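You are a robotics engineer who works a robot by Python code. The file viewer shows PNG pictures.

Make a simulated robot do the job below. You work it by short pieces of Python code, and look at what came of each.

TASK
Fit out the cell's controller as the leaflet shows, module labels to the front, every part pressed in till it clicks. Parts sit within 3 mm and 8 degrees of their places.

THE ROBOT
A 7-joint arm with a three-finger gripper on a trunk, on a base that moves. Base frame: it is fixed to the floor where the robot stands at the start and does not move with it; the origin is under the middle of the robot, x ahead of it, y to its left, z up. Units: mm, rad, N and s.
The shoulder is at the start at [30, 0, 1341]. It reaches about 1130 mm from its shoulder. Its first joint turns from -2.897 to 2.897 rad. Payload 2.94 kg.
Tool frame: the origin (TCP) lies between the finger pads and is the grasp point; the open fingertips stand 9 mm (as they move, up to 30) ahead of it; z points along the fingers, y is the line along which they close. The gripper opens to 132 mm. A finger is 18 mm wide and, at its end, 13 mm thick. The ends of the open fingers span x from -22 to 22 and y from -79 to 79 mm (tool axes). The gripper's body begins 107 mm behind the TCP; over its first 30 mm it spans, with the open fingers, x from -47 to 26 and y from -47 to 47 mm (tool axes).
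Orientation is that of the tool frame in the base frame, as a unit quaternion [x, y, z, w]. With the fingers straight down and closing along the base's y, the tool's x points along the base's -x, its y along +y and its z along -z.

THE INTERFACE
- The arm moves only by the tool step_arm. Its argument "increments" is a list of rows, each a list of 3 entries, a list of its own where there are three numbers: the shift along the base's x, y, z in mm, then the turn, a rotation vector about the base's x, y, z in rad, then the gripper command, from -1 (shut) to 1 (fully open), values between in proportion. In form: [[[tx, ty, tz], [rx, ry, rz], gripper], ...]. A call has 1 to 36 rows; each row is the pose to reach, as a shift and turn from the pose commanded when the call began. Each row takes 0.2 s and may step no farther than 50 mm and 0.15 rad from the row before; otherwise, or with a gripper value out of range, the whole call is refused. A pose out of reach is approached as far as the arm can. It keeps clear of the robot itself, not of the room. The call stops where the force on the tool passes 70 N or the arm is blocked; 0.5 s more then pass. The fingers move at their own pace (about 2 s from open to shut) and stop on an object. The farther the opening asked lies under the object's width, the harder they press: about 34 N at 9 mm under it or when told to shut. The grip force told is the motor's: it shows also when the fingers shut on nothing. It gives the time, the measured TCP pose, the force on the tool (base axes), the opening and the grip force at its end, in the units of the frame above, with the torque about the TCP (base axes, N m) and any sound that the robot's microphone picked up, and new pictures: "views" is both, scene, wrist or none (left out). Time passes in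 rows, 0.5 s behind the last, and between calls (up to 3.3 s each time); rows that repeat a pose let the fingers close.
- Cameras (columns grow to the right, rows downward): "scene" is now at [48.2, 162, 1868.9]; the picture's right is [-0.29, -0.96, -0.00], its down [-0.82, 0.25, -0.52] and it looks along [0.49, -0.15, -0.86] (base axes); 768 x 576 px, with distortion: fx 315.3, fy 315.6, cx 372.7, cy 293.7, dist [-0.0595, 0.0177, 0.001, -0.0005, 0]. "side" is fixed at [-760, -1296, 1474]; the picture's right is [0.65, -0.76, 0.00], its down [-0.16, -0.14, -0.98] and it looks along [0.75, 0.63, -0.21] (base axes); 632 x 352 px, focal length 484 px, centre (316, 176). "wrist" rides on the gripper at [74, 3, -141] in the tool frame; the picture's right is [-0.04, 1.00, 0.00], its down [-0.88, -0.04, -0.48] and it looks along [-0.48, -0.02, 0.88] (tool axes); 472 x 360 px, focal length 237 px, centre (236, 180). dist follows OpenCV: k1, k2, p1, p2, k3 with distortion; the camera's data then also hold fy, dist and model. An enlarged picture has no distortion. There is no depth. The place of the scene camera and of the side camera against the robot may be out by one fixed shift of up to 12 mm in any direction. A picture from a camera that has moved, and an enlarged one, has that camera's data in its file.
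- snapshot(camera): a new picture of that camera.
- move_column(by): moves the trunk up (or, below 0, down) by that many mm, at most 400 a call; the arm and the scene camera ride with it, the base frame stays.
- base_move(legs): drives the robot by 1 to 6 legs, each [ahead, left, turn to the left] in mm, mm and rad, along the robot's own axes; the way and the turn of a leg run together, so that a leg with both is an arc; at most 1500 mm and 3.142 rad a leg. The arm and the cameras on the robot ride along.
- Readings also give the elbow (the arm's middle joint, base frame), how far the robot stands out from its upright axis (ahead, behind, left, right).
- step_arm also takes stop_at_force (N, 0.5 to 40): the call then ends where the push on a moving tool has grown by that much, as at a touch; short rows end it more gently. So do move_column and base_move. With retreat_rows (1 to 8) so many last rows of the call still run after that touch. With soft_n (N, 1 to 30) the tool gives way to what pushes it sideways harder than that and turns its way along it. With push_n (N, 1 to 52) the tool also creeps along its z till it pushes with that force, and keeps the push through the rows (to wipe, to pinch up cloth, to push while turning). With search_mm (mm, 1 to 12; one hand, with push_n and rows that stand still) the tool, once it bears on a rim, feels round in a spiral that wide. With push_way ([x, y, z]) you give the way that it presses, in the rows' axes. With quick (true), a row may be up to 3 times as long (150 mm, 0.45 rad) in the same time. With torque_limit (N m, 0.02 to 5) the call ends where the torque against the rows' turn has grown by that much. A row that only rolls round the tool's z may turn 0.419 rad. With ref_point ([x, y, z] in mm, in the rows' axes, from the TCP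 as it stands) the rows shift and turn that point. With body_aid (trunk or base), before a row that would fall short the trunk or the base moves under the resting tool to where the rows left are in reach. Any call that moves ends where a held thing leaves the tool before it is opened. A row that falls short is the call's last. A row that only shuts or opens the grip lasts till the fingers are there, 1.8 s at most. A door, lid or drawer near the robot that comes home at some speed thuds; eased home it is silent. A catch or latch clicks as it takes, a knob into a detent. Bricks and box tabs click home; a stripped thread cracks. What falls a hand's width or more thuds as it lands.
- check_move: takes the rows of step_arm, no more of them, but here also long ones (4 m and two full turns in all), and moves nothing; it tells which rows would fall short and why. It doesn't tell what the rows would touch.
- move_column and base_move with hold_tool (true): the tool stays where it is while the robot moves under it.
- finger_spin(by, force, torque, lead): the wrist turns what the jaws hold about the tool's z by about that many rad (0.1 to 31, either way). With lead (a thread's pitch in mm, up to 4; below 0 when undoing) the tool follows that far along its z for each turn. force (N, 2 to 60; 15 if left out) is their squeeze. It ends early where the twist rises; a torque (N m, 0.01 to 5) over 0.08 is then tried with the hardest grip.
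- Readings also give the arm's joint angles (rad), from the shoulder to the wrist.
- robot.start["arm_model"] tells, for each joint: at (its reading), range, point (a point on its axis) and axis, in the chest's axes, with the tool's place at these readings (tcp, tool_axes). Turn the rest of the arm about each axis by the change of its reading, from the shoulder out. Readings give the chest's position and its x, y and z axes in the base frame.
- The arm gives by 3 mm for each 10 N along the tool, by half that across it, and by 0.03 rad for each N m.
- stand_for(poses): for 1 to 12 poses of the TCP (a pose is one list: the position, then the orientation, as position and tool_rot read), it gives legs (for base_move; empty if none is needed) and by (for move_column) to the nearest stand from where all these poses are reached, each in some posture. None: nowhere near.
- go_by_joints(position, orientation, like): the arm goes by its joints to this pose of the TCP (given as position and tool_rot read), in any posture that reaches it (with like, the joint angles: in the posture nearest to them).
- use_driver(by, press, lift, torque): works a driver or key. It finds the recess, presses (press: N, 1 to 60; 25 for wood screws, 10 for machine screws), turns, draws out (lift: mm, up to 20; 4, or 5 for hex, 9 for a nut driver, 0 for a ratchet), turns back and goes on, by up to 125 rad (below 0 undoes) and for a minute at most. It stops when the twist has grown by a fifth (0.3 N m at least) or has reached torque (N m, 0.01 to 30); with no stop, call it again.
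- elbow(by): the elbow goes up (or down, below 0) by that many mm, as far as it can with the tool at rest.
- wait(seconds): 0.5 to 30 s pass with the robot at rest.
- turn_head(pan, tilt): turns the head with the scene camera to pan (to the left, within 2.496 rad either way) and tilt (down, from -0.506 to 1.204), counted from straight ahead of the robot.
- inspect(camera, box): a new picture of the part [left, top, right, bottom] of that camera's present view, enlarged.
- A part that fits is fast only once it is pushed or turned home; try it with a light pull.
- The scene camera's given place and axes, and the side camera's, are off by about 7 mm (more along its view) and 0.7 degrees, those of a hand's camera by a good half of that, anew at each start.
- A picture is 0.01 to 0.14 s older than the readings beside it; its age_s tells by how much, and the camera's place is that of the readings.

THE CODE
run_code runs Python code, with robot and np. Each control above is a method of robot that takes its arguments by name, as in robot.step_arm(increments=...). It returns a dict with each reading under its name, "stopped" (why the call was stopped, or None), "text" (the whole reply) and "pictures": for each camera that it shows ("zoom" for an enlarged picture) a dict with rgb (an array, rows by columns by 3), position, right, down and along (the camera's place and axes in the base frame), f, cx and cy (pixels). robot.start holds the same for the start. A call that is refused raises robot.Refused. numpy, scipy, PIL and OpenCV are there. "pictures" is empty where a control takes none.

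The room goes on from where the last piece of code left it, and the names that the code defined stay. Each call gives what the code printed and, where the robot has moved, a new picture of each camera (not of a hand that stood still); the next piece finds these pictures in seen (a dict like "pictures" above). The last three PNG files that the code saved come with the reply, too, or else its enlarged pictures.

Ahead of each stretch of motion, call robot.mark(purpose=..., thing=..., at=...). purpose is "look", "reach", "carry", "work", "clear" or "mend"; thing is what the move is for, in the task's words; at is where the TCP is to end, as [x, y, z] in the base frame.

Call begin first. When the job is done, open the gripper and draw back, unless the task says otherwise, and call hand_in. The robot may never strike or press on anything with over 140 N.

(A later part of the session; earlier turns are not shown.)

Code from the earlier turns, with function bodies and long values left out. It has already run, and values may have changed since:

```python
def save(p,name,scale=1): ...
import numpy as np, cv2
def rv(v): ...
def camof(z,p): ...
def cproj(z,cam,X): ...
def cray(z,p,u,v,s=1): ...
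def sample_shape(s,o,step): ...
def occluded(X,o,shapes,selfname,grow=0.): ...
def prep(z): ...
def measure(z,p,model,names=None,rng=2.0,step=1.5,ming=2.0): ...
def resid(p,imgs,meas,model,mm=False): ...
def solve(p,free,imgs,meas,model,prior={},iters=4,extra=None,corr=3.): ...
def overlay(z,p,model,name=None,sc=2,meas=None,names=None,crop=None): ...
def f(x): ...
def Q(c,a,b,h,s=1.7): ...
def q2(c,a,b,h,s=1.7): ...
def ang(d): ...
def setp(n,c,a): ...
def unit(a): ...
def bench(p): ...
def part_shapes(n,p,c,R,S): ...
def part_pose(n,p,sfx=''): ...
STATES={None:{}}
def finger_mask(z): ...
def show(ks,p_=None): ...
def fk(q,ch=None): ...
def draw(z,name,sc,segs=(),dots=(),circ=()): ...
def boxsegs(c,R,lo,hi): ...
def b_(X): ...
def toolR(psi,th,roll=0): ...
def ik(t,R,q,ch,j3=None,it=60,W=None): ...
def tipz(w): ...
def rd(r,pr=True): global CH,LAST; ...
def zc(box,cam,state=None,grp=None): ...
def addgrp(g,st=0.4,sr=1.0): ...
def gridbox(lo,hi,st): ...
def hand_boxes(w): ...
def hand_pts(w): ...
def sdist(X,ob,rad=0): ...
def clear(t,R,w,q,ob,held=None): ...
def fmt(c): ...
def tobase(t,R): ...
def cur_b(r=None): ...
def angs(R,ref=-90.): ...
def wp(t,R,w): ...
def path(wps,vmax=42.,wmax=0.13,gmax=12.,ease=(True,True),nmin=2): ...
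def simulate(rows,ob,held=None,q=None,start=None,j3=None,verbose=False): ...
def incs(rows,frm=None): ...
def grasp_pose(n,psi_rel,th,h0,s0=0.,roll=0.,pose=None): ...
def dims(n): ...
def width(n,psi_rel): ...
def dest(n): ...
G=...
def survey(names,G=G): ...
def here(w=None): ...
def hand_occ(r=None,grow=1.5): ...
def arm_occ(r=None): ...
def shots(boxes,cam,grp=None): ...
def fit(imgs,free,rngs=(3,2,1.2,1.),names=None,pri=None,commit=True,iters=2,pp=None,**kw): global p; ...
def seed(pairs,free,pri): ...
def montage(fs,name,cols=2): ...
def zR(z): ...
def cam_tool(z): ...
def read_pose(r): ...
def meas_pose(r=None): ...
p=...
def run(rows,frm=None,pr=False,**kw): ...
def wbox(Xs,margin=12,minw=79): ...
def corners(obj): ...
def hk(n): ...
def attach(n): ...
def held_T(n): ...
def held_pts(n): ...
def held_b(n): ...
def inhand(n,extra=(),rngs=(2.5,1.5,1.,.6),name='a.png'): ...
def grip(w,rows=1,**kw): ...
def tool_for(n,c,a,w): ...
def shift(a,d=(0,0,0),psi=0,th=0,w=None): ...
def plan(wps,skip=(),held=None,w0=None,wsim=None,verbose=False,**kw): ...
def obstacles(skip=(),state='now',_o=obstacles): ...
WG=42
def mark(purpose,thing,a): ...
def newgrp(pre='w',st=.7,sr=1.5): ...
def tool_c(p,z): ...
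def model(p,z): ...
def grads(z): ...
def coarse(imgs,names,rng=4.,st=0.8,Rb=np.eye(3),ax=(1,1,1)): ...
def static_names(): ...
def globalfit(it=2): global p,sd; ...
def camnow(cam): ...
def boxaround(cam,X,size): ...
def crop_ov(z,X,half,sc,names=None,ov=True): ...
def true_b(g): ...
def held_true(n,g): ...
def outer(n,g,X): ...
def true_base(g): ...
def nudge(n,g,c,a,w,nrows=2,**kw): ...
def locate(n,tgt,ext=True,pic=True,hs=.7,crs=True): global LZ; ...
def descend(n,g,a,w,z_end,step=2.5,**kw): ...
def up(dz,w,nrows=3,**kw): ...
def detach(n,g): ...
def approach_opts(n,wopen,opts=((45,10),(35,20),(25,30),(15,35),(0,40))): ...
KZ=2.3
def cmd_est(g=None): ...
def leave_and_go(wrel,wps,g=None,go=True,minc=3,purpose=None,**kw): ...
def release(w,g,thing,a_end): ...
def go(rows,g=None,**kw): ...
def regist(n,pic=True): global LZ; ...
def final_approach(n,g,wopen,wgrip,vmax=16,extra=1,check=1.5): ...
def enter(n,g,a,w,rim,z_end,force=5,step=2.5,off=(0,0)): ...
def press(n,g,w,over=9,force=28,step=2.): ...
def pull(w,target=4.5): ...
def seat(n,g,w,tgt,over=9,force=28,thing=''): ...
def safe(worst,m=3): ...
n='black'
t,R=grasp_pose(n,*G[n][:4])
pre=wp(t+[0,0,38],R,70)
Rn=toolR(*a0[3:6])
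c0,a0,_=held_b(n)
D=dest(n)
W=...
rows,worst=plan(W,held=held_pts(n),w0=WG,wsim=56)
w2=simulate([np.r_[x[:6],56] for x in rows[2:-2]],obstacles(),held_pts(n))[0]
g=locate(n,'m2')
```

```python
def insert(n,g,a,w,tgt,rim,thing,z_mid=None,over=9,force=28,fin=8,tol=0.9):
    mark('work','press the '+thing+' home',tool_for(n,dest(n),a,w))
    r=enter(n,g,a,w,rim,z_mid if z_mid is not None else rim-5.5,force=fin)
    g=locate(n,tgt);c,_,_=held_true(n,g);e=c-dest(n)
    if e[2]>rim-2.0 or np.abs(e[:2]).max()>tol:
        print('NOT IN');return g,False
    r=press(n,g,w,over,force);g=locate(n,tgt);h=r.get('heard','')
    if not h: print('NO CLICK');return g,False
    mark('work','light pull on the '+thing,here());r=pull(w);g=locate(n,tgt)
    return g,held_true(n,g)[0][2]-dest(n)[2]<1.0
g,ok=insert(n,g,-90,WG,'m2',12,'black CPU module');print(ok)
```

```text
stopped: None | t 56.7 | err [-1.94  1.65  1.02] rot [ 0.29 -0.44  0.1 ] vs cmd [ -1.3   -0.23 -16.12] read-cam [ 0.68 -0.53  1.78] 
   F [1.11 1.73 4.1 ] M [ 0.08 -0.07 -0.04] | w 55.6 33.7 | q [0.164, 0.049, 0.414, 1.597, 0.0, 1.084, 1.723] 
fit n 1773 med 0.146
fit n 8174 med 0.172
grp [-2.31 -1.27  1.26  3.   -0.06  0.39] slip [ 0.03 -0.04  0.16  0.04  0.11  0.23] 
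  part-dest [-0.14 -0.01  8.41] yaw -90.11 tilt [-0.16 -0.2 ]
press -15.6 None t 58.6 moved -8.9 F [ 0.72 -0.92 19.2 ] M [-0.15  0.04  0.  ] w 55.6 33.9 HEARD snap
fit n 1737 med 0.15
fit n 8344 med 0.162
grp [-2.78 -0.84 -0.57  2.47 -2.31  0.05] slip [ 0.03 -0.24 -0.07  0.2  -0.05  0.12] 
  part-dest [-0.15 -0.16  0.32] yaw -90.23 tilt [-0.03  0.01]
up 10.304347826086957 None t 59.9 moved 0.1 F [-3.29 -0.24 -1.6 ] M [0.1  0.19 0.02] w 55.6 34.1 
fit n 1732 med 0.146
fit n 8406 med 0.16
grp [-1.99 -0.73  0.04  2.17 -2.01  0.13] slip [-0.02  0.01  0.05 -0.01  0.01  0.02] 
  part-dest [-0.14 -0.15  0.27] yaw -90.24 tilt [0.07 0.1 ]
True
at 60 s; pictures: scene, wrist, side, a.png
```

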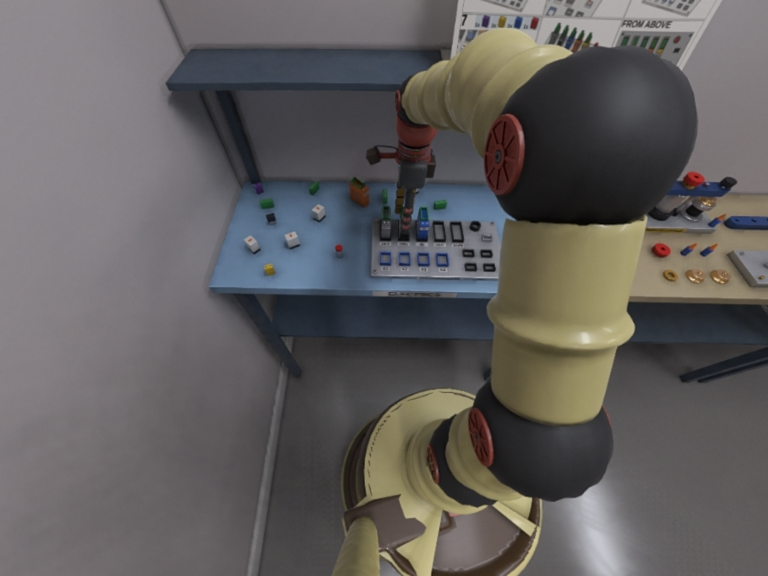

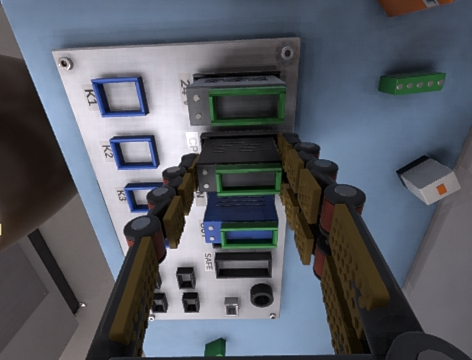

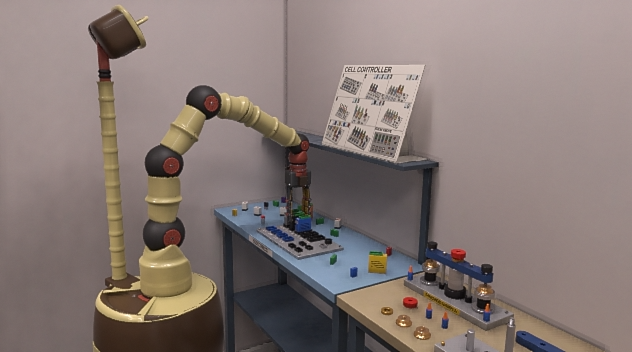

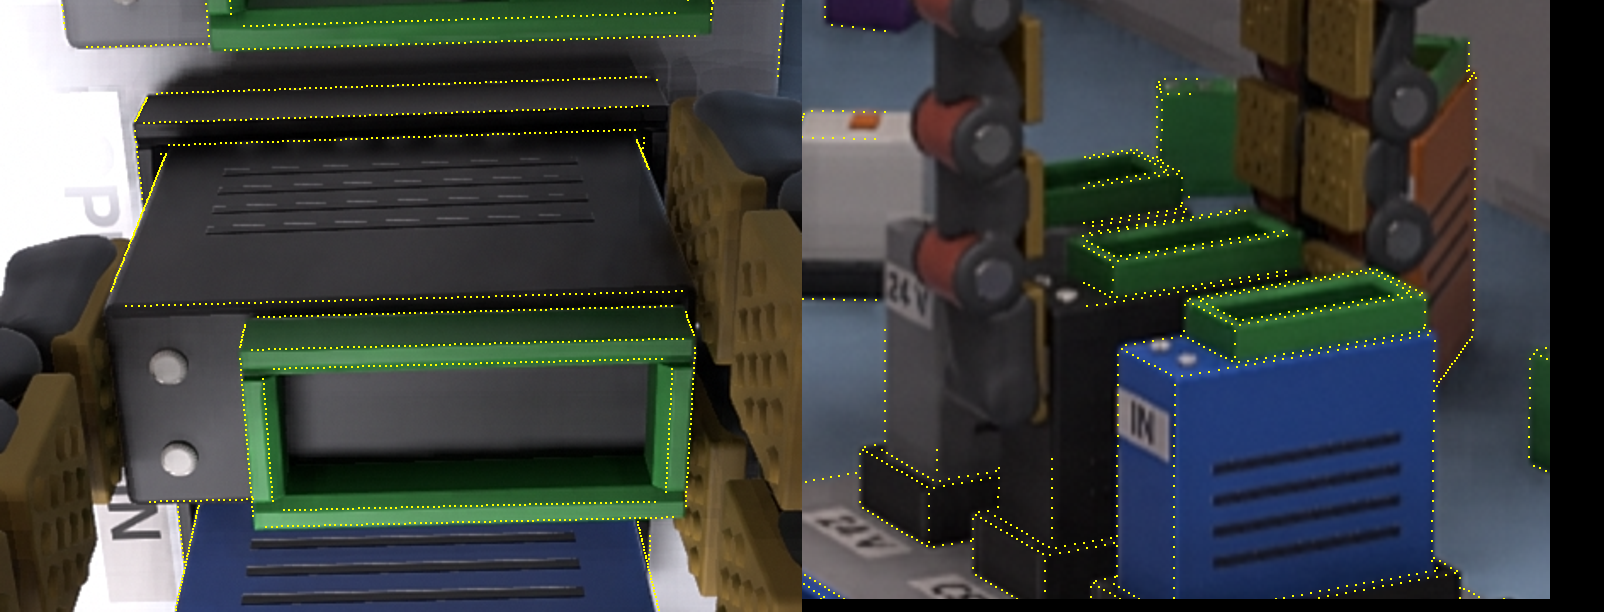

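```python
detach(n,g)
def pull(w,target=6.):
    F=LAST['wrist_force'][2];return up((F+target)/KZ,w)
n='orange';G[n]=(0,34,44,-5,-90);survey([n])
t,R,d=approach_opts(n,36)
pre=wp(t+d*32+[0,0,22],R,38)
a0=here(68)
W=[shift(a0,[0,-3,52]),np.r_[-100,35,150,-120,8,0,52],np.r_[-130,85,125,-60,28,0,40],pre]
rows,worst=plan(W,w0=68);print(fmt(simulate(rows[3:-2],obstacles())[0]))
```

```text
orange pick -43 [ 0.18  0.2   0.3   1.71  0.72  0.57 -1.23]  tip:30(table) fing:43(g3) cam:41(black_h) wrist:18(shelf) arm:36(shelf)
orange put  -90 [ 0.36 -0.18  0.3   2.17  0.11  0.25 -0.14]  tip:8(blue) fing:2(blue)
45 10 tip:7(orange@3) fing:7(orange@5) cam:41(black_h@6) wrist:18(shelf@6) arm:36(shelf@6)
35 20 tip:7(orange@2) fing:7(orange@6) cam:41(black_h@6) wrist:18(shelf@6) arm:36(shelf@6)
25 30 tip:7(orange@3) fing:7(orange@6) cam:41(black_h@6) wrist:17(shelf@4) arm:36(shelf@6)
15 35 tip:7(orange@3) fing:7(orange@6) body:57(shelf@0) cam:41(black_h@6) wrist:13(shelf@2) arm:36(shelf@6)
0 40 tip:7(orange@4) fing:7(orange@6) body:52(shelf@0) cam:41(black_h@6) wrist:4(shelf@0) arm:34(shelf@4)
23 rows tip:5(black@0) fing:6(black@0) body:20(shelf@5) cam:50(shelf@2) wrist:14(shelf@0) arm:49(shelf@0) | q end [ 0.21 -0.01  0.57  1.58  0.67  0.64 -1.19] max dq 0.25 minJ6 0.62
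tip:12(grey_h@16) fing:23(grey_h@17) body:20(shelf@2) cam:59(shelf@0) wrist:32(shelf@0)
at 60 s; pictures: none, as the robot has not moved
```

```python
W=[shift(a0,[0,-5,52]),np.r_[-100,25,143,-120,8,0,52],np.r_[-130,85,126,-60,28,0,40],pre]
release(68,g,'black CPU module',W[0])
rows,worst=plan(W,w0=68);safe(worst)
mark('reach','orange OUT module',wp(t,R,68));r=go(rows)
g=regist(n)
WG=8
zs=final_approach(n,g,38,WG)
c0,a0,_=held_b(n);D=dest(n)
W=[tool_for(n,c0+[14,-14,22],a0,WG),tool_for(n,[-130,128,55],-52,WG),tool_for(n,[-30,118,72],-80,WG),tool_for(n,D+[4,30,42],-90,WG),tool_for(n,D+[1,0,18],-90,WG)]
rows,worst=plan(W,held=held_pts(n),w0=WG,wsim=22)
w2=simulate([np.r_[x[:6],22] for x in rows[2:-2]],obstacles(),held_pts(n))[0];print(fmt(w2))
```

```text
grip None 60.9 w 68.0 0.1 F [-0.12  0.38 -0.6 ] M [-0.04 -0.03  0.02] 
23 rows tip:4(black@0) fing:5(black@0) body:29(shelf@4) cam:54(shelf@2) wrist:14(shelf@0) arm:49(shelf@0) | q end [ 0.21 -0.01  0.57  1.58  0.67  0.64 -1.19] max dq 0.25 minJ6 0.63
stopped: None | t 65.9 | err [-1.57 -0.95  0.2 ] rot [-0.12  0.07 -0.12] vs cmd [  0.4   -1.03 -34.29] read-cam [ 0.43 -1.33  0.6 ] 
   F [-0.06  0.82 -0.2 ] M [ 0.03  0.03 -0.01] | w 38.5 0.0 | q [0.204, -0.028, 0.576, 1.588, 0.661, 0.639, -1.178] 
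fit n 315 med 0.106
grp [-1.44  1.63  0.4  -0.2  -0.35  0.15]
final 5 tip:5(orange@0) fing:8(orange@3) cam:41(black_h@4) wrist:18(shelf@4) arm:37(shelf@4)
stopped: None | t 68.6 | err [-1.55  1.86  0.3 ] rot [ 0.18  0.   -0.18] vs cmd [ -2.26  -1.04 -33.56] read-cam [ 0.37  0.94 -0.7 ] 
   F [ 0.25 -1.39  0.3 ] M [-0.02  0.03  0.05] | w 22.3 33.9 | q [0.169, 0.052, 0.583, 1.525, 0.67, 0.597, -1.166] {'mean force': [-0.11, 0.15, 0.31]}
fit n 206 med 0.118
in hand [30.94  0.32 60.37 -0.48  0.41 -0.07] change [ 0.48  0.21 -0.54 -0.48  0.41 -0.07] sd [0.27 0.22 0.45 0.31 0.35 0.19] 
   bench (array([-202.42,  168.24,    0.18]), np.float64(-42.40932523509949), array([-0.06,  0.55]))
12 rows tip:12(blue@11) fing:11(blue_h@11) body:39(shelf@4) cam:44(black_h@0) wrist:18(shelf@0) arm:38(shelf@0) held:3(table@0) | q end [ 0.35 -0.33  0.52  2.03  0.03  0.33 -0.05] max dq 0.19 minJ6 0.33
tip:16(blue_h@7) fing:25(blue_h@7) body:39(shelf@2) wrist:43(shelf@0) held:8(blue@6)
at 69 s; pictures: scene, wrist, side, a.png
```

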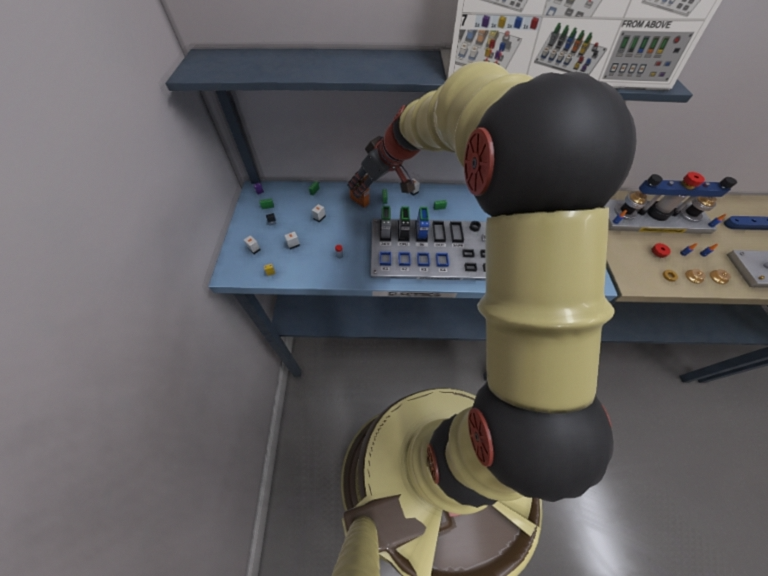

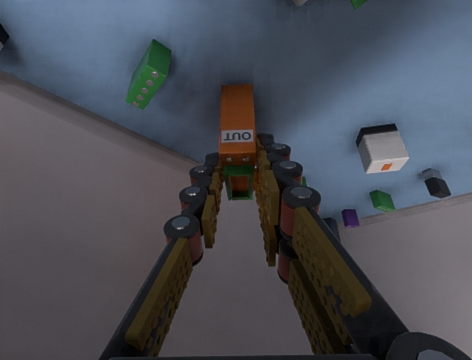

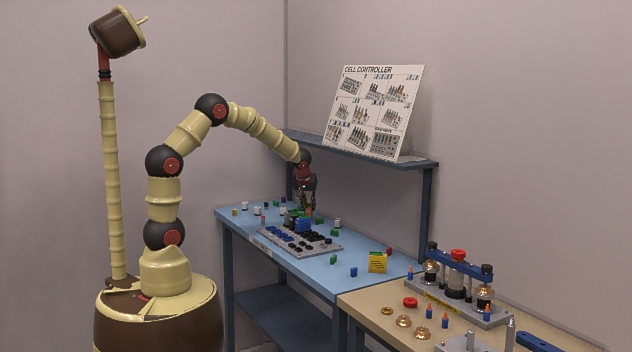

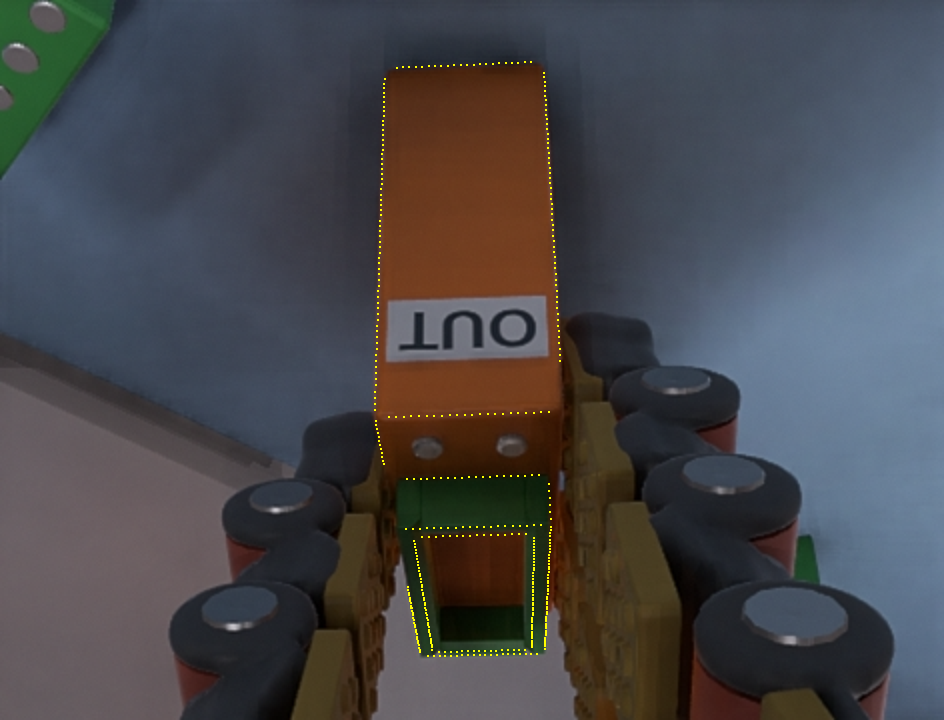

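```python
z=zs[0];t_,R_=meas_pose()
def on_tool_plane(z,u_,v_,x,s=2):
    o_,d_=cray(z,p,u_,v_,s);t_,R_=z['tool'];o_=R_.T@(o_-t_);d_=R_.T@d_;return o_+d_*(x-o_[0])/d_[0]
print(on_tool_plane(z,739,400,22),on_tool_plane(z,802,497,22),on_tool_plane(z,222,515,9),on_tool_plane(z,169,635,9),'tip',on_tool_plane(z,575,315,22),on_tool_plane(z,650,322,22))
W=[tool_for(n,c0+[14,-14,22],a0,WG),tool_for(n,[-125,132,55],-52,WG),tool_for(n,[-10,122,68],-82,WG),tool_for(n,D+[7,30,40],-90,WG),tool_for(n,D+[1,0,18],-90,WG)]
rows,worst=plan(W,held=held_pts(n),w0=WG,wsim=22)
w2=simulate([np.r_[x[:6],22] for x in rows[2:-2]],obstacles(),held_pts(n))[0];print(fmt(w2));safe(w2,10)
mark('carry','orange OUT module',W[-1])
r=go(rows)
g=locate(n,'m4')
```

```text
[22.   30.27 -3.01] [ 22.    31.17 -28.64] [  9.   -30.68  -1.83] [  9.   -31.1  -29.05] tip [22.   14.34 31.33] [22.   24.15 26.97]
12 rows tip:12(blue@11) fing:11(blue_h@11) body:38(shelf@4) cam:44(black_h@0) wrist:18(shelf@0) arm:38(shelf@0) held:3(table@0) | q end [ 0.35 -0.33  0.51  2.03  0.03  0.33 -0.05] max dq 0.21 minJ6 0.33
tip:19(blue_h@7) fing:25(blue_h@7) body:38(shelf@2) wrist:40(shelf@0) held:19(blue@6)
stopped: None | t 71.4 | err [ 1.73 -1.55 -0.02] rot [ 0.04 -0.18  0.27] vs cmd [ -0.52  -2.58 -33.58] read-cam [0.23 0.18 0.05] 
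   F [ 0.41  0.03 -0.6 ] M [-0.01 -0.03  0.03] | w 22.3 33.6 | q [0.351, -0.342, 0.522, 2.025, 0.023, 0.328, -0.054] 
fit n 3370 med 0.171
fit n 9082 med 0.153
grp [ 0.49 -1.01  0.47 -1.74 -1.19 -0.23] slip [ 0.12  0.16  0.44 -0.16  0.05  0.21] 
  part-dest [ 3.78 -0.33 18.29] yaw -89.82 tilt [-0.   -0.08]
at 71 s; pictures: scene, wrist, side, a.png
```

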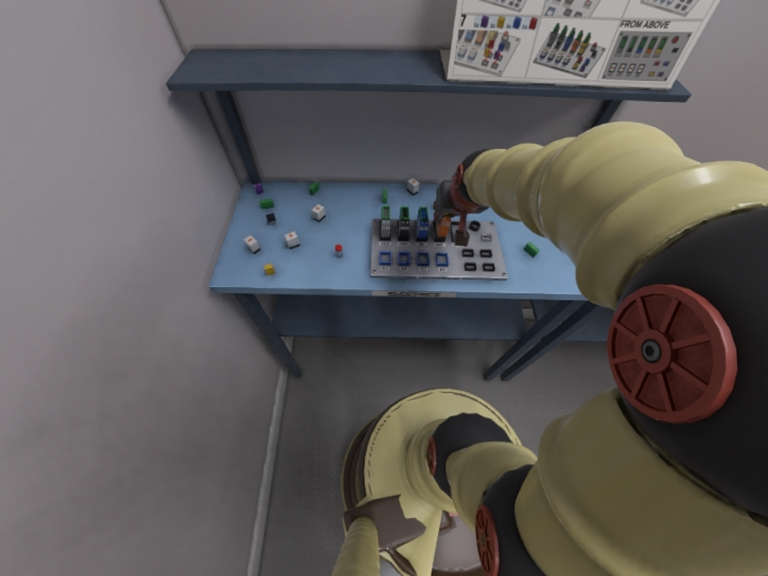

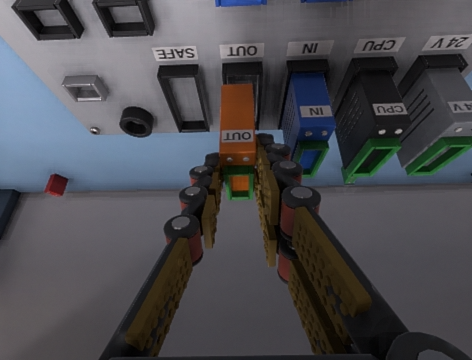

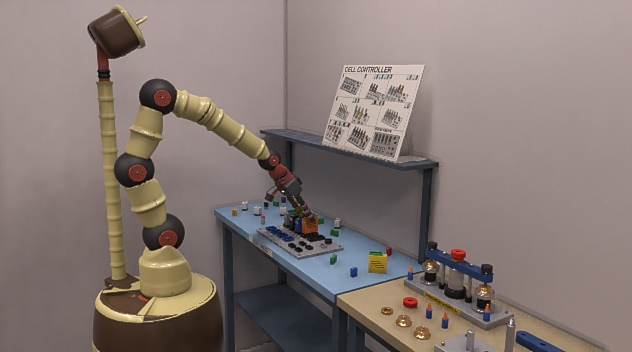

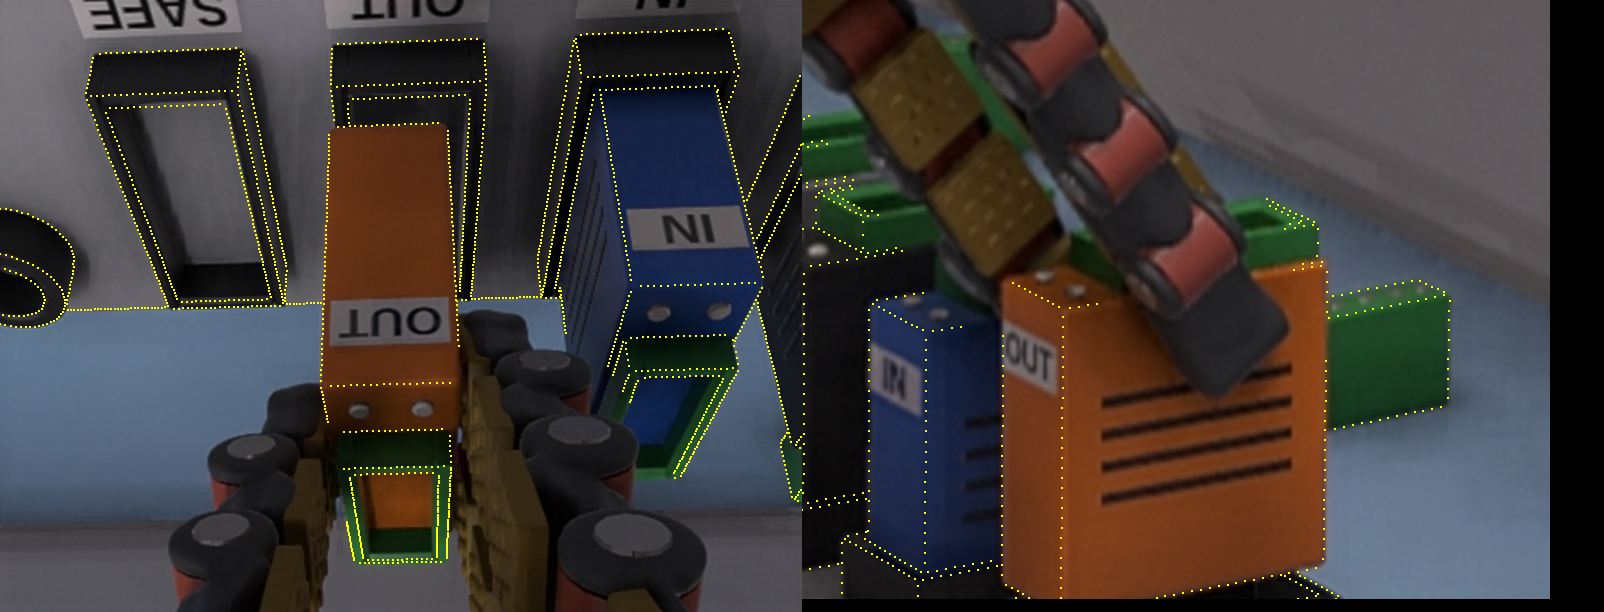

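```python
g,ok=insert(n,g,-90,WG,'m4',12,'orange OUT module');print(ok)
```

```text
stopped: None | t 72.7 | err [-1.17  1.3   1.01] rot [ 0.    0.04 -0.22] vs cmd [ -0.75  -0.38 -31.86] read-cam [ 1.26 -0.7  -0.19] 
   F [-0.61 -1.67  2.2 ] M [-0.08 -0.02  0.  ] | w 22.3 34.4 | q [0.337, -0.332, 0.534, 2.028, -0.016, 0.305, 0.0] 
fit n 3174 med 0.174
fit n 8970 med 0.163
grp [-1.55 -0.39  0.87 -0.11  0.76 -0.82] slip [ 0.01 -0.06 -0.23  0.08  0.    0.02] 
  part-dest [-0.09 -0.29  8.45] yaw -90.32 tilt [-0.04  0.04]
press -16.5 None t 74.8 moved -8.2 F [ 0.65 -3.89 16.1 ] M [-0.16  0.01  0.04] w 22.3 33.6 HEARD snap
fit n 3015 med 0.179
fit n 8868 med 0.159
grp [-0.13 -0.51  0.49 -1.25  1.35 -1.12] slip [ 0.27 -0.01 -0.42  0.05  0.53 -0.02] 
  part-dest [-0.12 -0.21  0.11] yaw -90.27 tilt [-0.11  0.28]
up 9.608695652173914 None t 75.6 moved 0.0 F [ 0.25 -1.08 -0.6 ] M [ 0.16 -0.   -0.04] w 22.3 34.3 
fit n 2982 med 0.178
fit n 8848 med 0.157
grp [-0.63 -0.3   1.06 -0.1  -0.63  1.32] slip [ 0.1  -0.11 -0.09  0.1   0.12  0.02] 
  part-dest [-0.06 -0.3   0.13] yaw -90.4 tilt [-0.24  0.51]
True
at 76 s; pictures: scene, wrist, side, a.png
```

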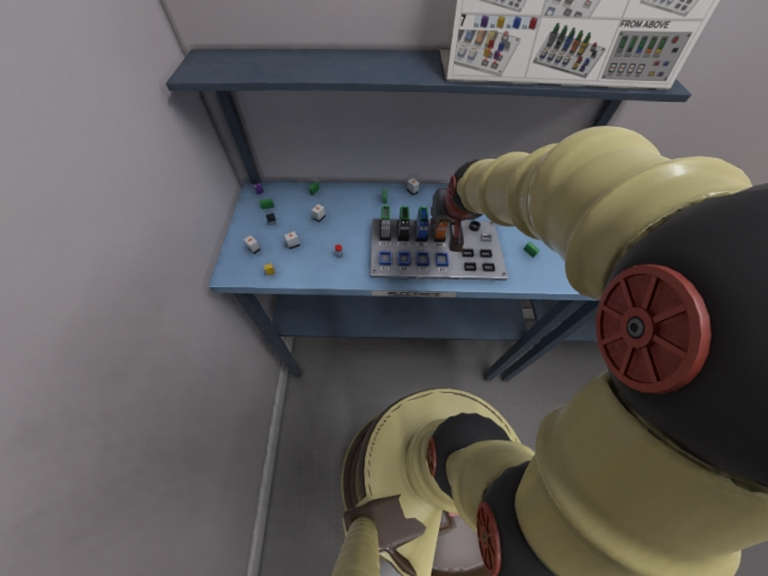

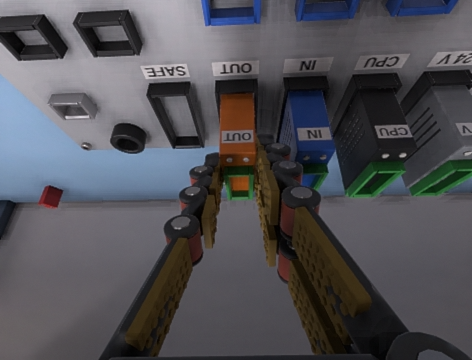

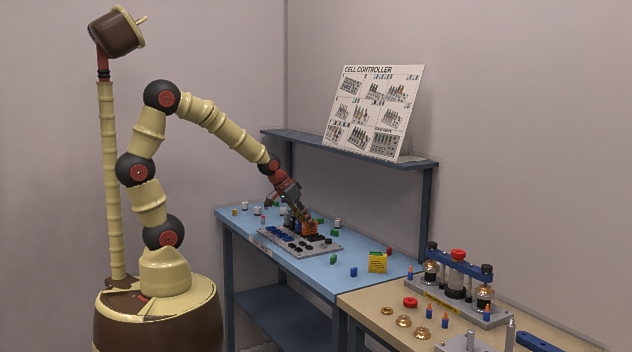

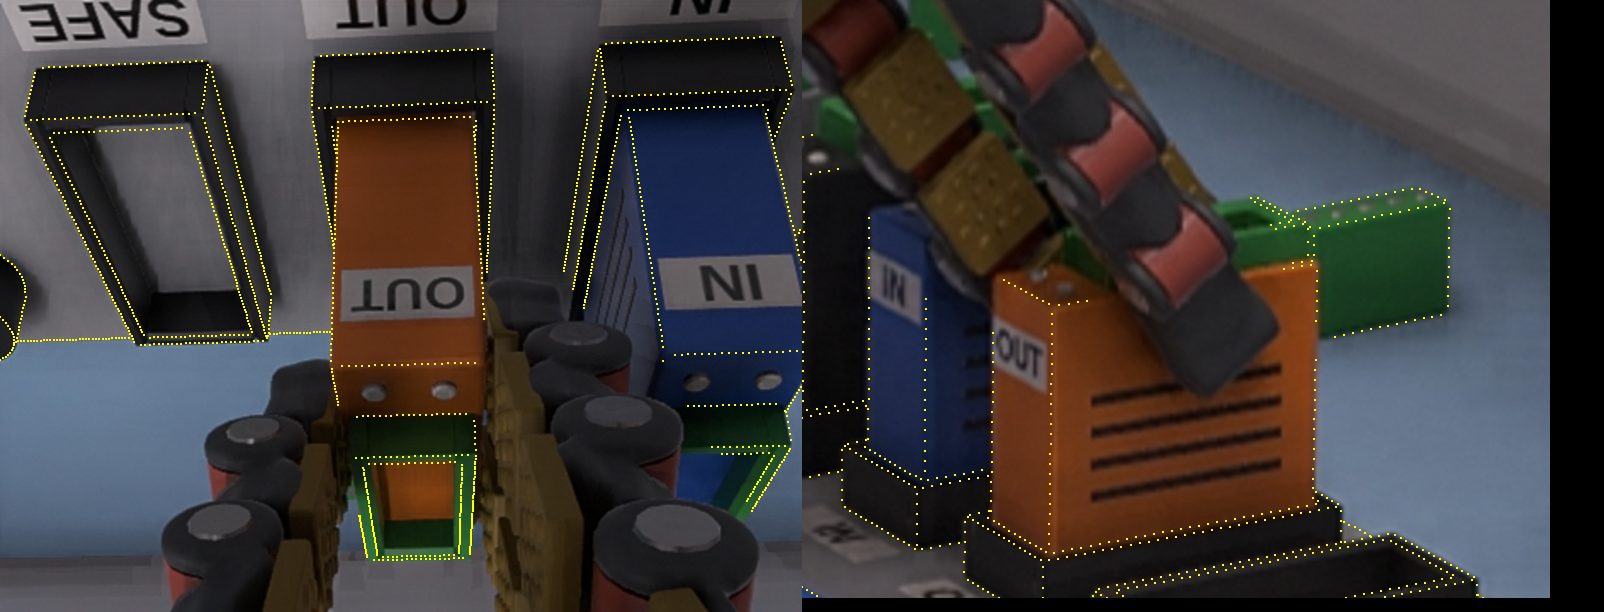

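```python
r=up(2.5,WG,2);g=locate(n,'m4')
detach(n,g)
G['yellow']=(-90,11,32,-2,-90)
survey(['yellow'])
t,R,d=approach_opts('yellow',70)
a0=here(28);Rn=toolR(*a0[3:6]);pre=wp(t+d*15+[0,0,35],R,70)
W=[shift(a0,[0,-10,40],w=29),np.r_[150,10,135,-72,22,0,50],np.r_[320,35,125,-45,13,0,70],pre]
rows,worst=plan(W,w0=28);print(fmt(simulate(rows[3:-2],obstacles())[0]))
```

```text
up 2.5 None t 76.0 moved 0.0 F [ 2.18 -0.23 -3.3 ] M [ 0.11 -0.08  0.03] w 22.3 33.8 
fit n 2970 med 0.18
fit n 8840 med 0.16
grp [-0.69 -0.27  1.12 -0.5  -0.3   1.39] slip [-0.   -0.03 -0.02  0.04  0.   -0.01] 
  part-dest [-0.03 -0.32  0.16] yaw -90.42 tilt [-0.3   0.54]
yellow pick -40 [ 0.99  0.44  0.3   1.24  0.21  1.17 -1.62]  tip:25(fblue) fing:28(fblue) wrist:22(shelf) arm:49(shelf)
yellow put  -180 [ 0.33  0.12  0.3   1.71 -0.22  1.03  1.67]  tip:11(orange) fing:9(orange) wrist:18(shelf) arm:50(shelf)
45 10 tip:7(yellow@6) fing:7(yellow@6) wrist:22(shelf@6) arm:49(shelf@6)
35 20 tip:7(yellow@4) fing:7(yellow@6) wrist:22(shelf@6) arm:49(shelf@6)
25 30 tip:7(yellow@5) fing:7(yellow@6) wrist:22(shelf@6) arm:49(shelf@6)
15 35 tip:7(yellow@4) fing:7(yellow@6) body:57(shelf@0) wrist:22(shelf@6) arm:49(shelf@6)
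0 40 tip:7(yellow@3) fing:7(yellow@6) body:51(shelf@0) wrist:22(shelf@3) arm:49(shelf@6)
14 rows tip:2(orange@0) fing:1(blue@0) body:50(shelf@11) wrist:33(shelf@13) | q end [ 1.02  0.41  0.31  1.18  0.2   1.25 -1.63] max dq 0.29 minJ6 0.3
tip:15(yellow_h@8) fing:37(yellow_h@8) body:50(shelf@8) wrist:50(shelf@8)
at 76 s; pictures: scene, wrist, side, a.png
```

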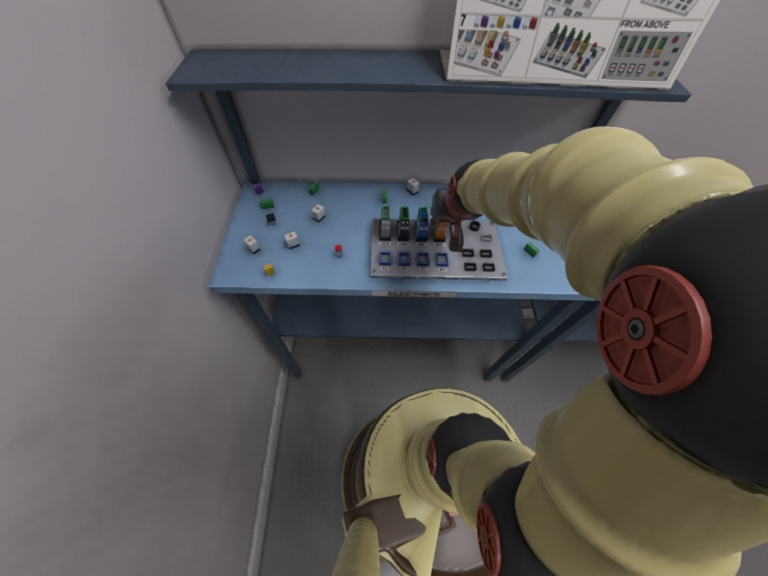

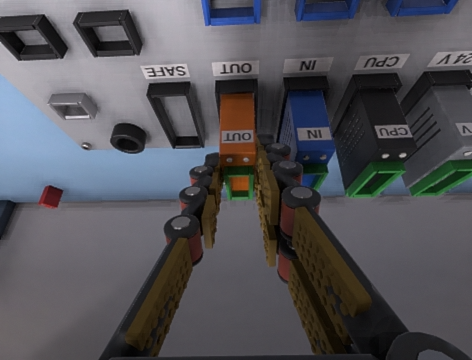

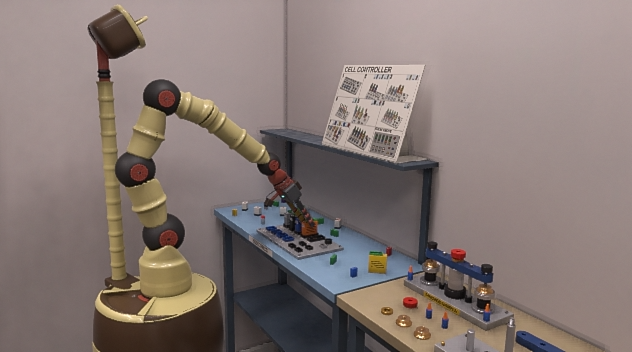

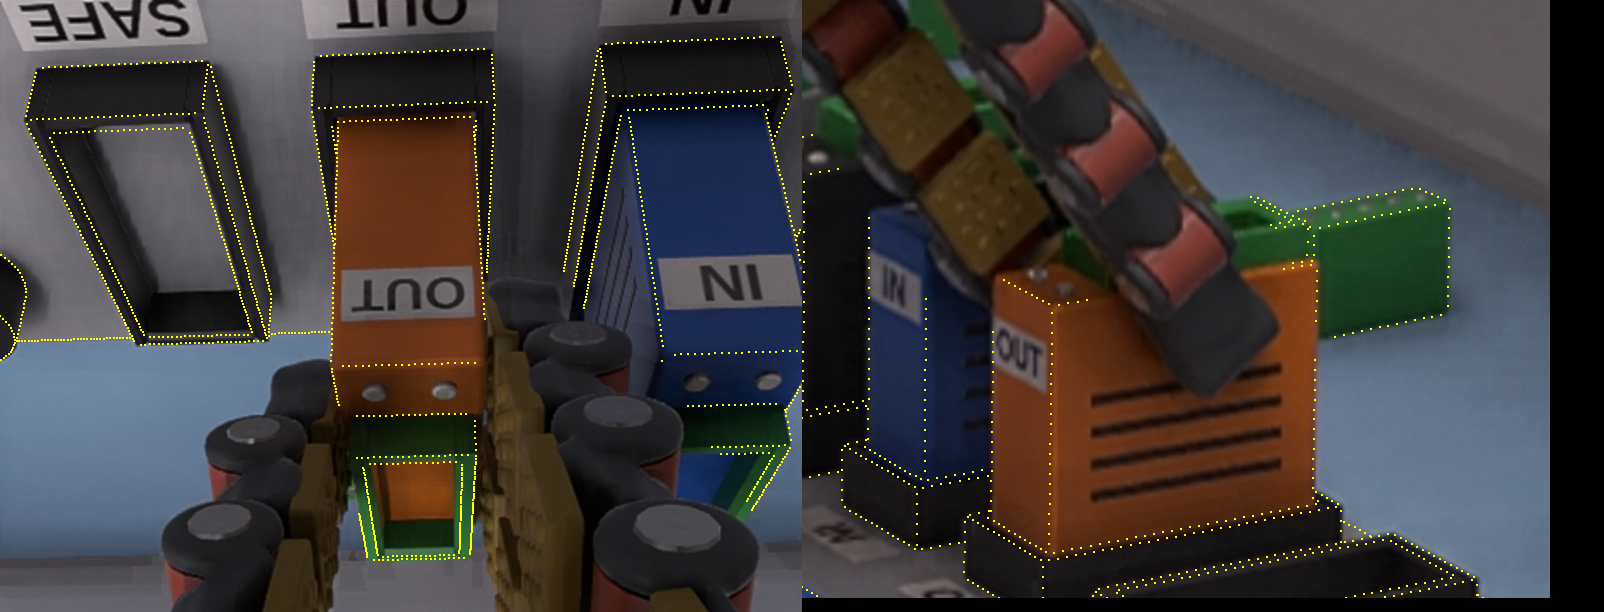

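```python
W=[shift(here(27.5),[0,-10,46],w=27.5),np.r_[150,10,140,-72,22,0,50],np.r_[320,35,127,-45,13,0,70],pre]
release(27.5,g,'orange OUT module',W[0])
rows,worst=plan(W,w0=27.5);safe(worst,0.3)
n='yellow'
mark('reach','yellow SAFE module',wp(t,R,68));r=go(rows)
g=regist(n)
WG=42
zs=final_approach(n,g,70,WG)
c0,a0,_=held_b(n);D=dest(n)
W=[tool_for(n,c0+[-2,-6,25],a0,WG),tool_for(n,[290,25,55],5,WG),tool_for(n,[150,15,60],-62,WG),tool_for(n,D+[14,-5,40],-88,WG),tool_for(n,D+[1,0,18],-90,WG)]
rows,worst=plan(W,held=held_pts(n),w0=WG,wsim=56)
w2=simulate([np.r_[x[:6],56] for x in rows[2:-2]],obstacles(),held_pts(n))[0];print(fmt(w2))
```

```text
grip None 77.3 w 27.3 0.0 F [ 0.    0.63 -0.4 ] M [-0.02  0.03 -0.01] 
14 rows tip:3(orange@0) fing:2(blue@0) body:49(shelf@11) wrist:33(shelf@13) | q end [ 1.02  0.41  0.31  1.18  0.2   1.25 -1.63] max dq 0.3 minJ6 0.31
stopped: None | t 81.4 | err [-0.67  1.31  1.26] rot [ 0.08  0.23 -0.05] vs cmd [ -0.31  -0.64 -50.03] read-cam [ 1.06 -1.51 -0.91] 
   F [-0.63  0.    0.5 ] M [-0.01 -0.03 -0.02] | w 69.6 0.0 | q [1.014, 0.386, 0.318, 1.197, 0.209, 1.243, -1.63] 
fit n 346 med 0.063
grp [-0.24  0.5  -0.44  0.5   0.4  -0.16]
final 5 tip:7(yellow@1) fing:7(yellow@3) body:58(shelf@0) wrist:22(shelf@4) arm:49(shelf@4)
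stopped: None | t 84.0 | err [-0.55 -0.18  0.71] rot [-0.15 -0.21  0.02] vs cmd [ -1.3   -1.26 -49.76] read-cam [-0.54  0.64  2.14] 
   F [ 0.19 -0.57  1.2 ] M [-0.01 -0.01  0.02] | w 55.7 33.8 | q [0.99, 0.389, 0.353, 1.227, 0.208, 1.169, -1.62] {'mean force': [0.26, -0.03, 0.15]}
fit n 262 med 0.056
in hand [ 8.65 -0.06 61.52 -0.01 -0.13 -0.07] change [ 0.05  0.01  1.6  -0.01 -0.13 -0.07] sd [0.17 0.13 0.46 0.21 0.24 0.3 ] 
   bench (array([372.05,  76.39,   0.02]), np.float64(49.58241441064841), array([ 0.1 , -0.08]))
23 rows tip:15(orange@22) fing:14(orange_h@22) body:46(shelf@20) wrist:18(shelf@22) arm:49(shelf@0) held:5(table@0) | q end [ 0.33  0.02  0.44  1.6  -0.21  1.09  1.66] max dq 0.18 minJ6 0.94
tip:36(orange_h@18) fing:40(orange_h@18) body:46(shelf@18) wrist:35(shelf@18) held:28(ls@18)
at 84 s; pictures: scene, wrist, side, a.png
```

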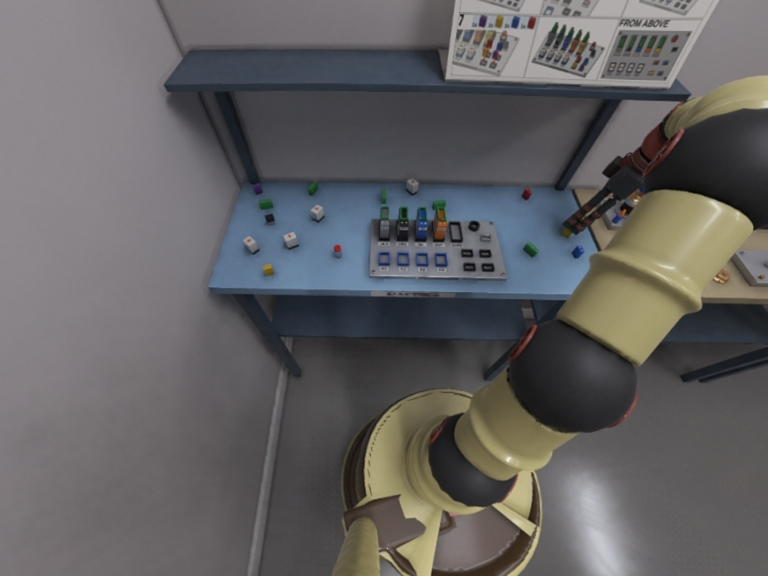

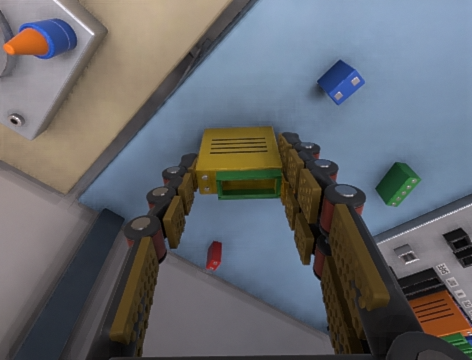

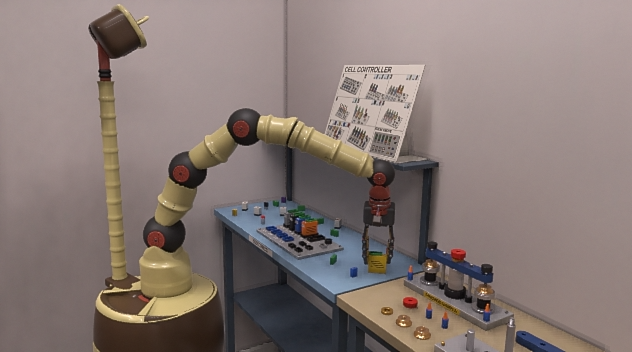

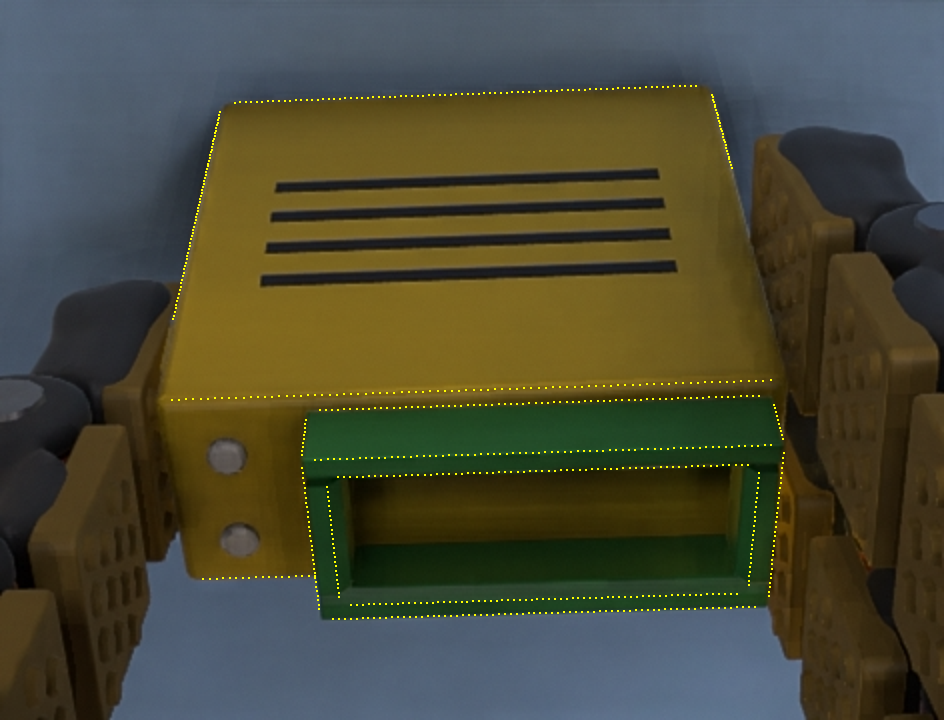

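```python
mark('carry','yellow SAFE module',W[-1])
r=go(rows)
g=locate(n,'m5')
```

```text
stopped: stopped in row 9: the held thing left the tool; the commanded pose is now the measured one | t 86.1 | err [257.7  -17.06  24.36] rot [  0.32  -0.21 105.18] vs cmd [0. 0. 0.] read-cam [ 1.21 -1.1   0.49] 
   F [ 0.1   0.03 -1.1 ] M [ 0.02  0.03 -0.02] | w 41.2 0.1 | q [0.934, 0.098, 0.393, 1.489, 0.169, 1.042, -0.96] {'stopped in row 9': 'the held thing left the tool; the commanded pose is now the measured one'}
fit n 1721 med 0.204
fit n 3800 med 0.191
grp [-0.4  -0.19 -0.49 -1.05  1.8  -0.88] slip [ 0.17  0.21  0.14  0.13 -0.07 -0.01] 
  part-dest [255.61 -14.64  41.55] yaw 15.12 tilt [-0.09 -0.33]
at 86 s; pictures: scene, wrist, side, a.png
```

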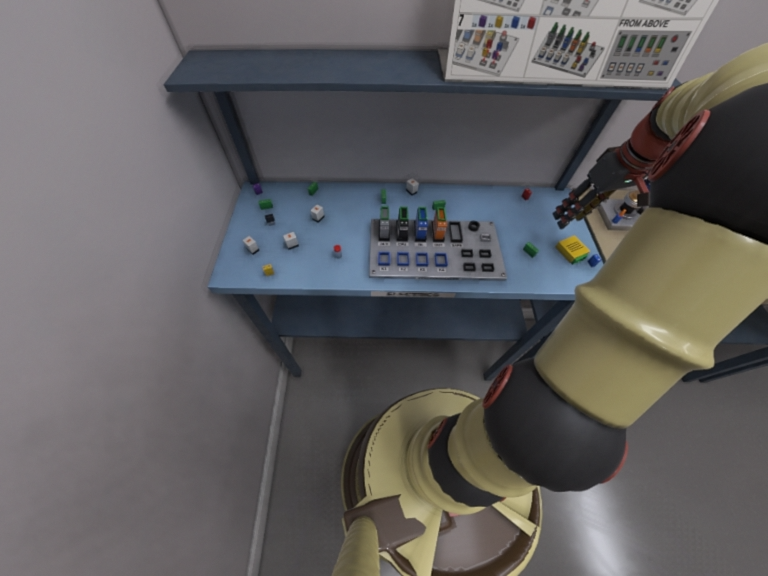

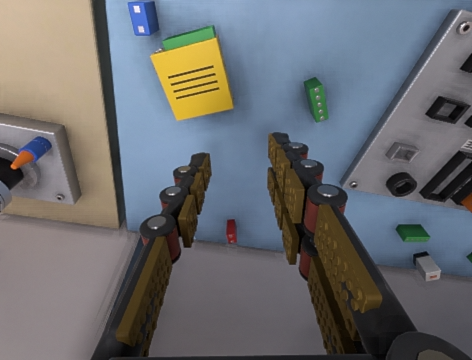

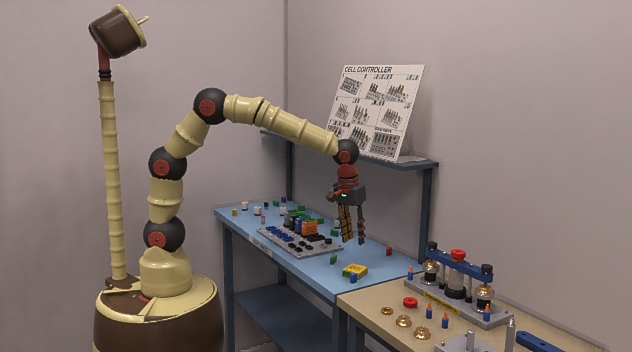

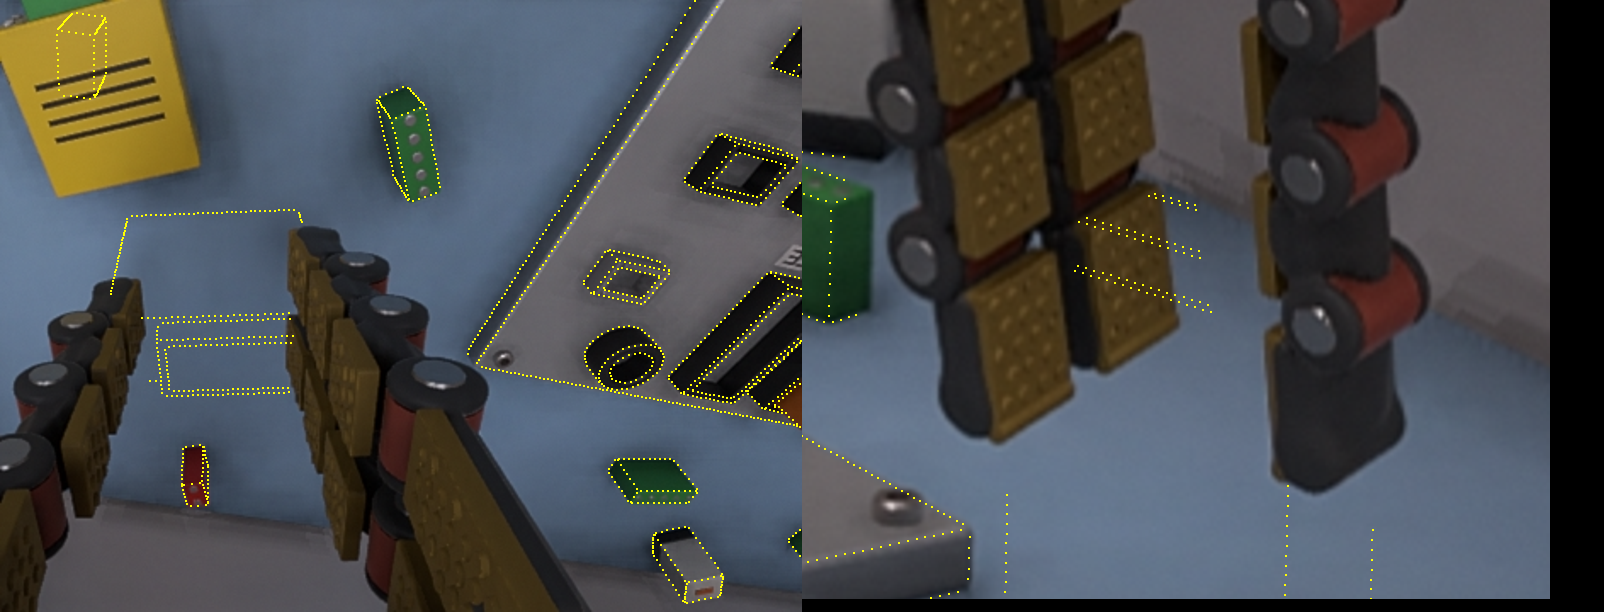

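```python
print(LAST['text'])
STATES['now']['yellow']=None;STATES['now']['fblue']=None
g,gks=newgrp()
M1=shots([[115,0,275,125],[260,40,472,200],[0,0,260,198]],'wrist',g)
for z in M1: z['tg']=g
q,_=fit(M1,gks,rngs=(1.5,1.,.7),names=static_names(),pri={k:(0,2 if '_t' in k else 3) for k in gks});show(gks)
X=tobase(np.array([375,-15,10.]),np.eye(3))[0]
M2,ks=outer('yellow',g,X)
save(M1[0],'a.png',2);save(M2[0],'b.png',1.5);save(M2[1],'c.png',2)
```

```text
time_s: 86.1
position: [415.9, -457.0, 977.4]
tool_rot: [0.026, 0.995, -0.003, 0.095]
wrist_force: [0.0, -0.1, -1.1]
moment: [0.02, -0.03, -0.02]
gripper_width: 41.2
grasp_force: 0.1
joint angles: [0.934, 0.098, 0.393, 1.489, 0.169, 1.042, -0.96]
elbow: [126.2, -132.6, 1371.3]
joints allow a turn about the tool's z of: [3.84, -1.92]
trunk travel left (down, up): [-32.0, 508.0]
robot x, y, heading: [1.2, -0.9, 0.005]
stands out: [446.0, 270.0, 270.0, 516.0]
chest position: [4.0, -2.1, 967.3]
chest axes: [[1.0, 0.0, -0.0031], [0.0, 1.0, 0.0031], [0.0031, -0.0031, 1.0]]
head pan, tilt: [-0.3, 1.025]
stopped in row 9: the held thing left the tool; the commanded pose is now the measured one
fit n 726 med 0.143
{'w43x_t0': -0.67, 'w43x_t1': -0.75, 'w43x_t2': -1.22, 'w43x_r0': 1.86, 'w43x_r1': 0.12, 'w43x_r2': -0.6}
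at 86 s; pictures: a.png, b.png, c.png
```

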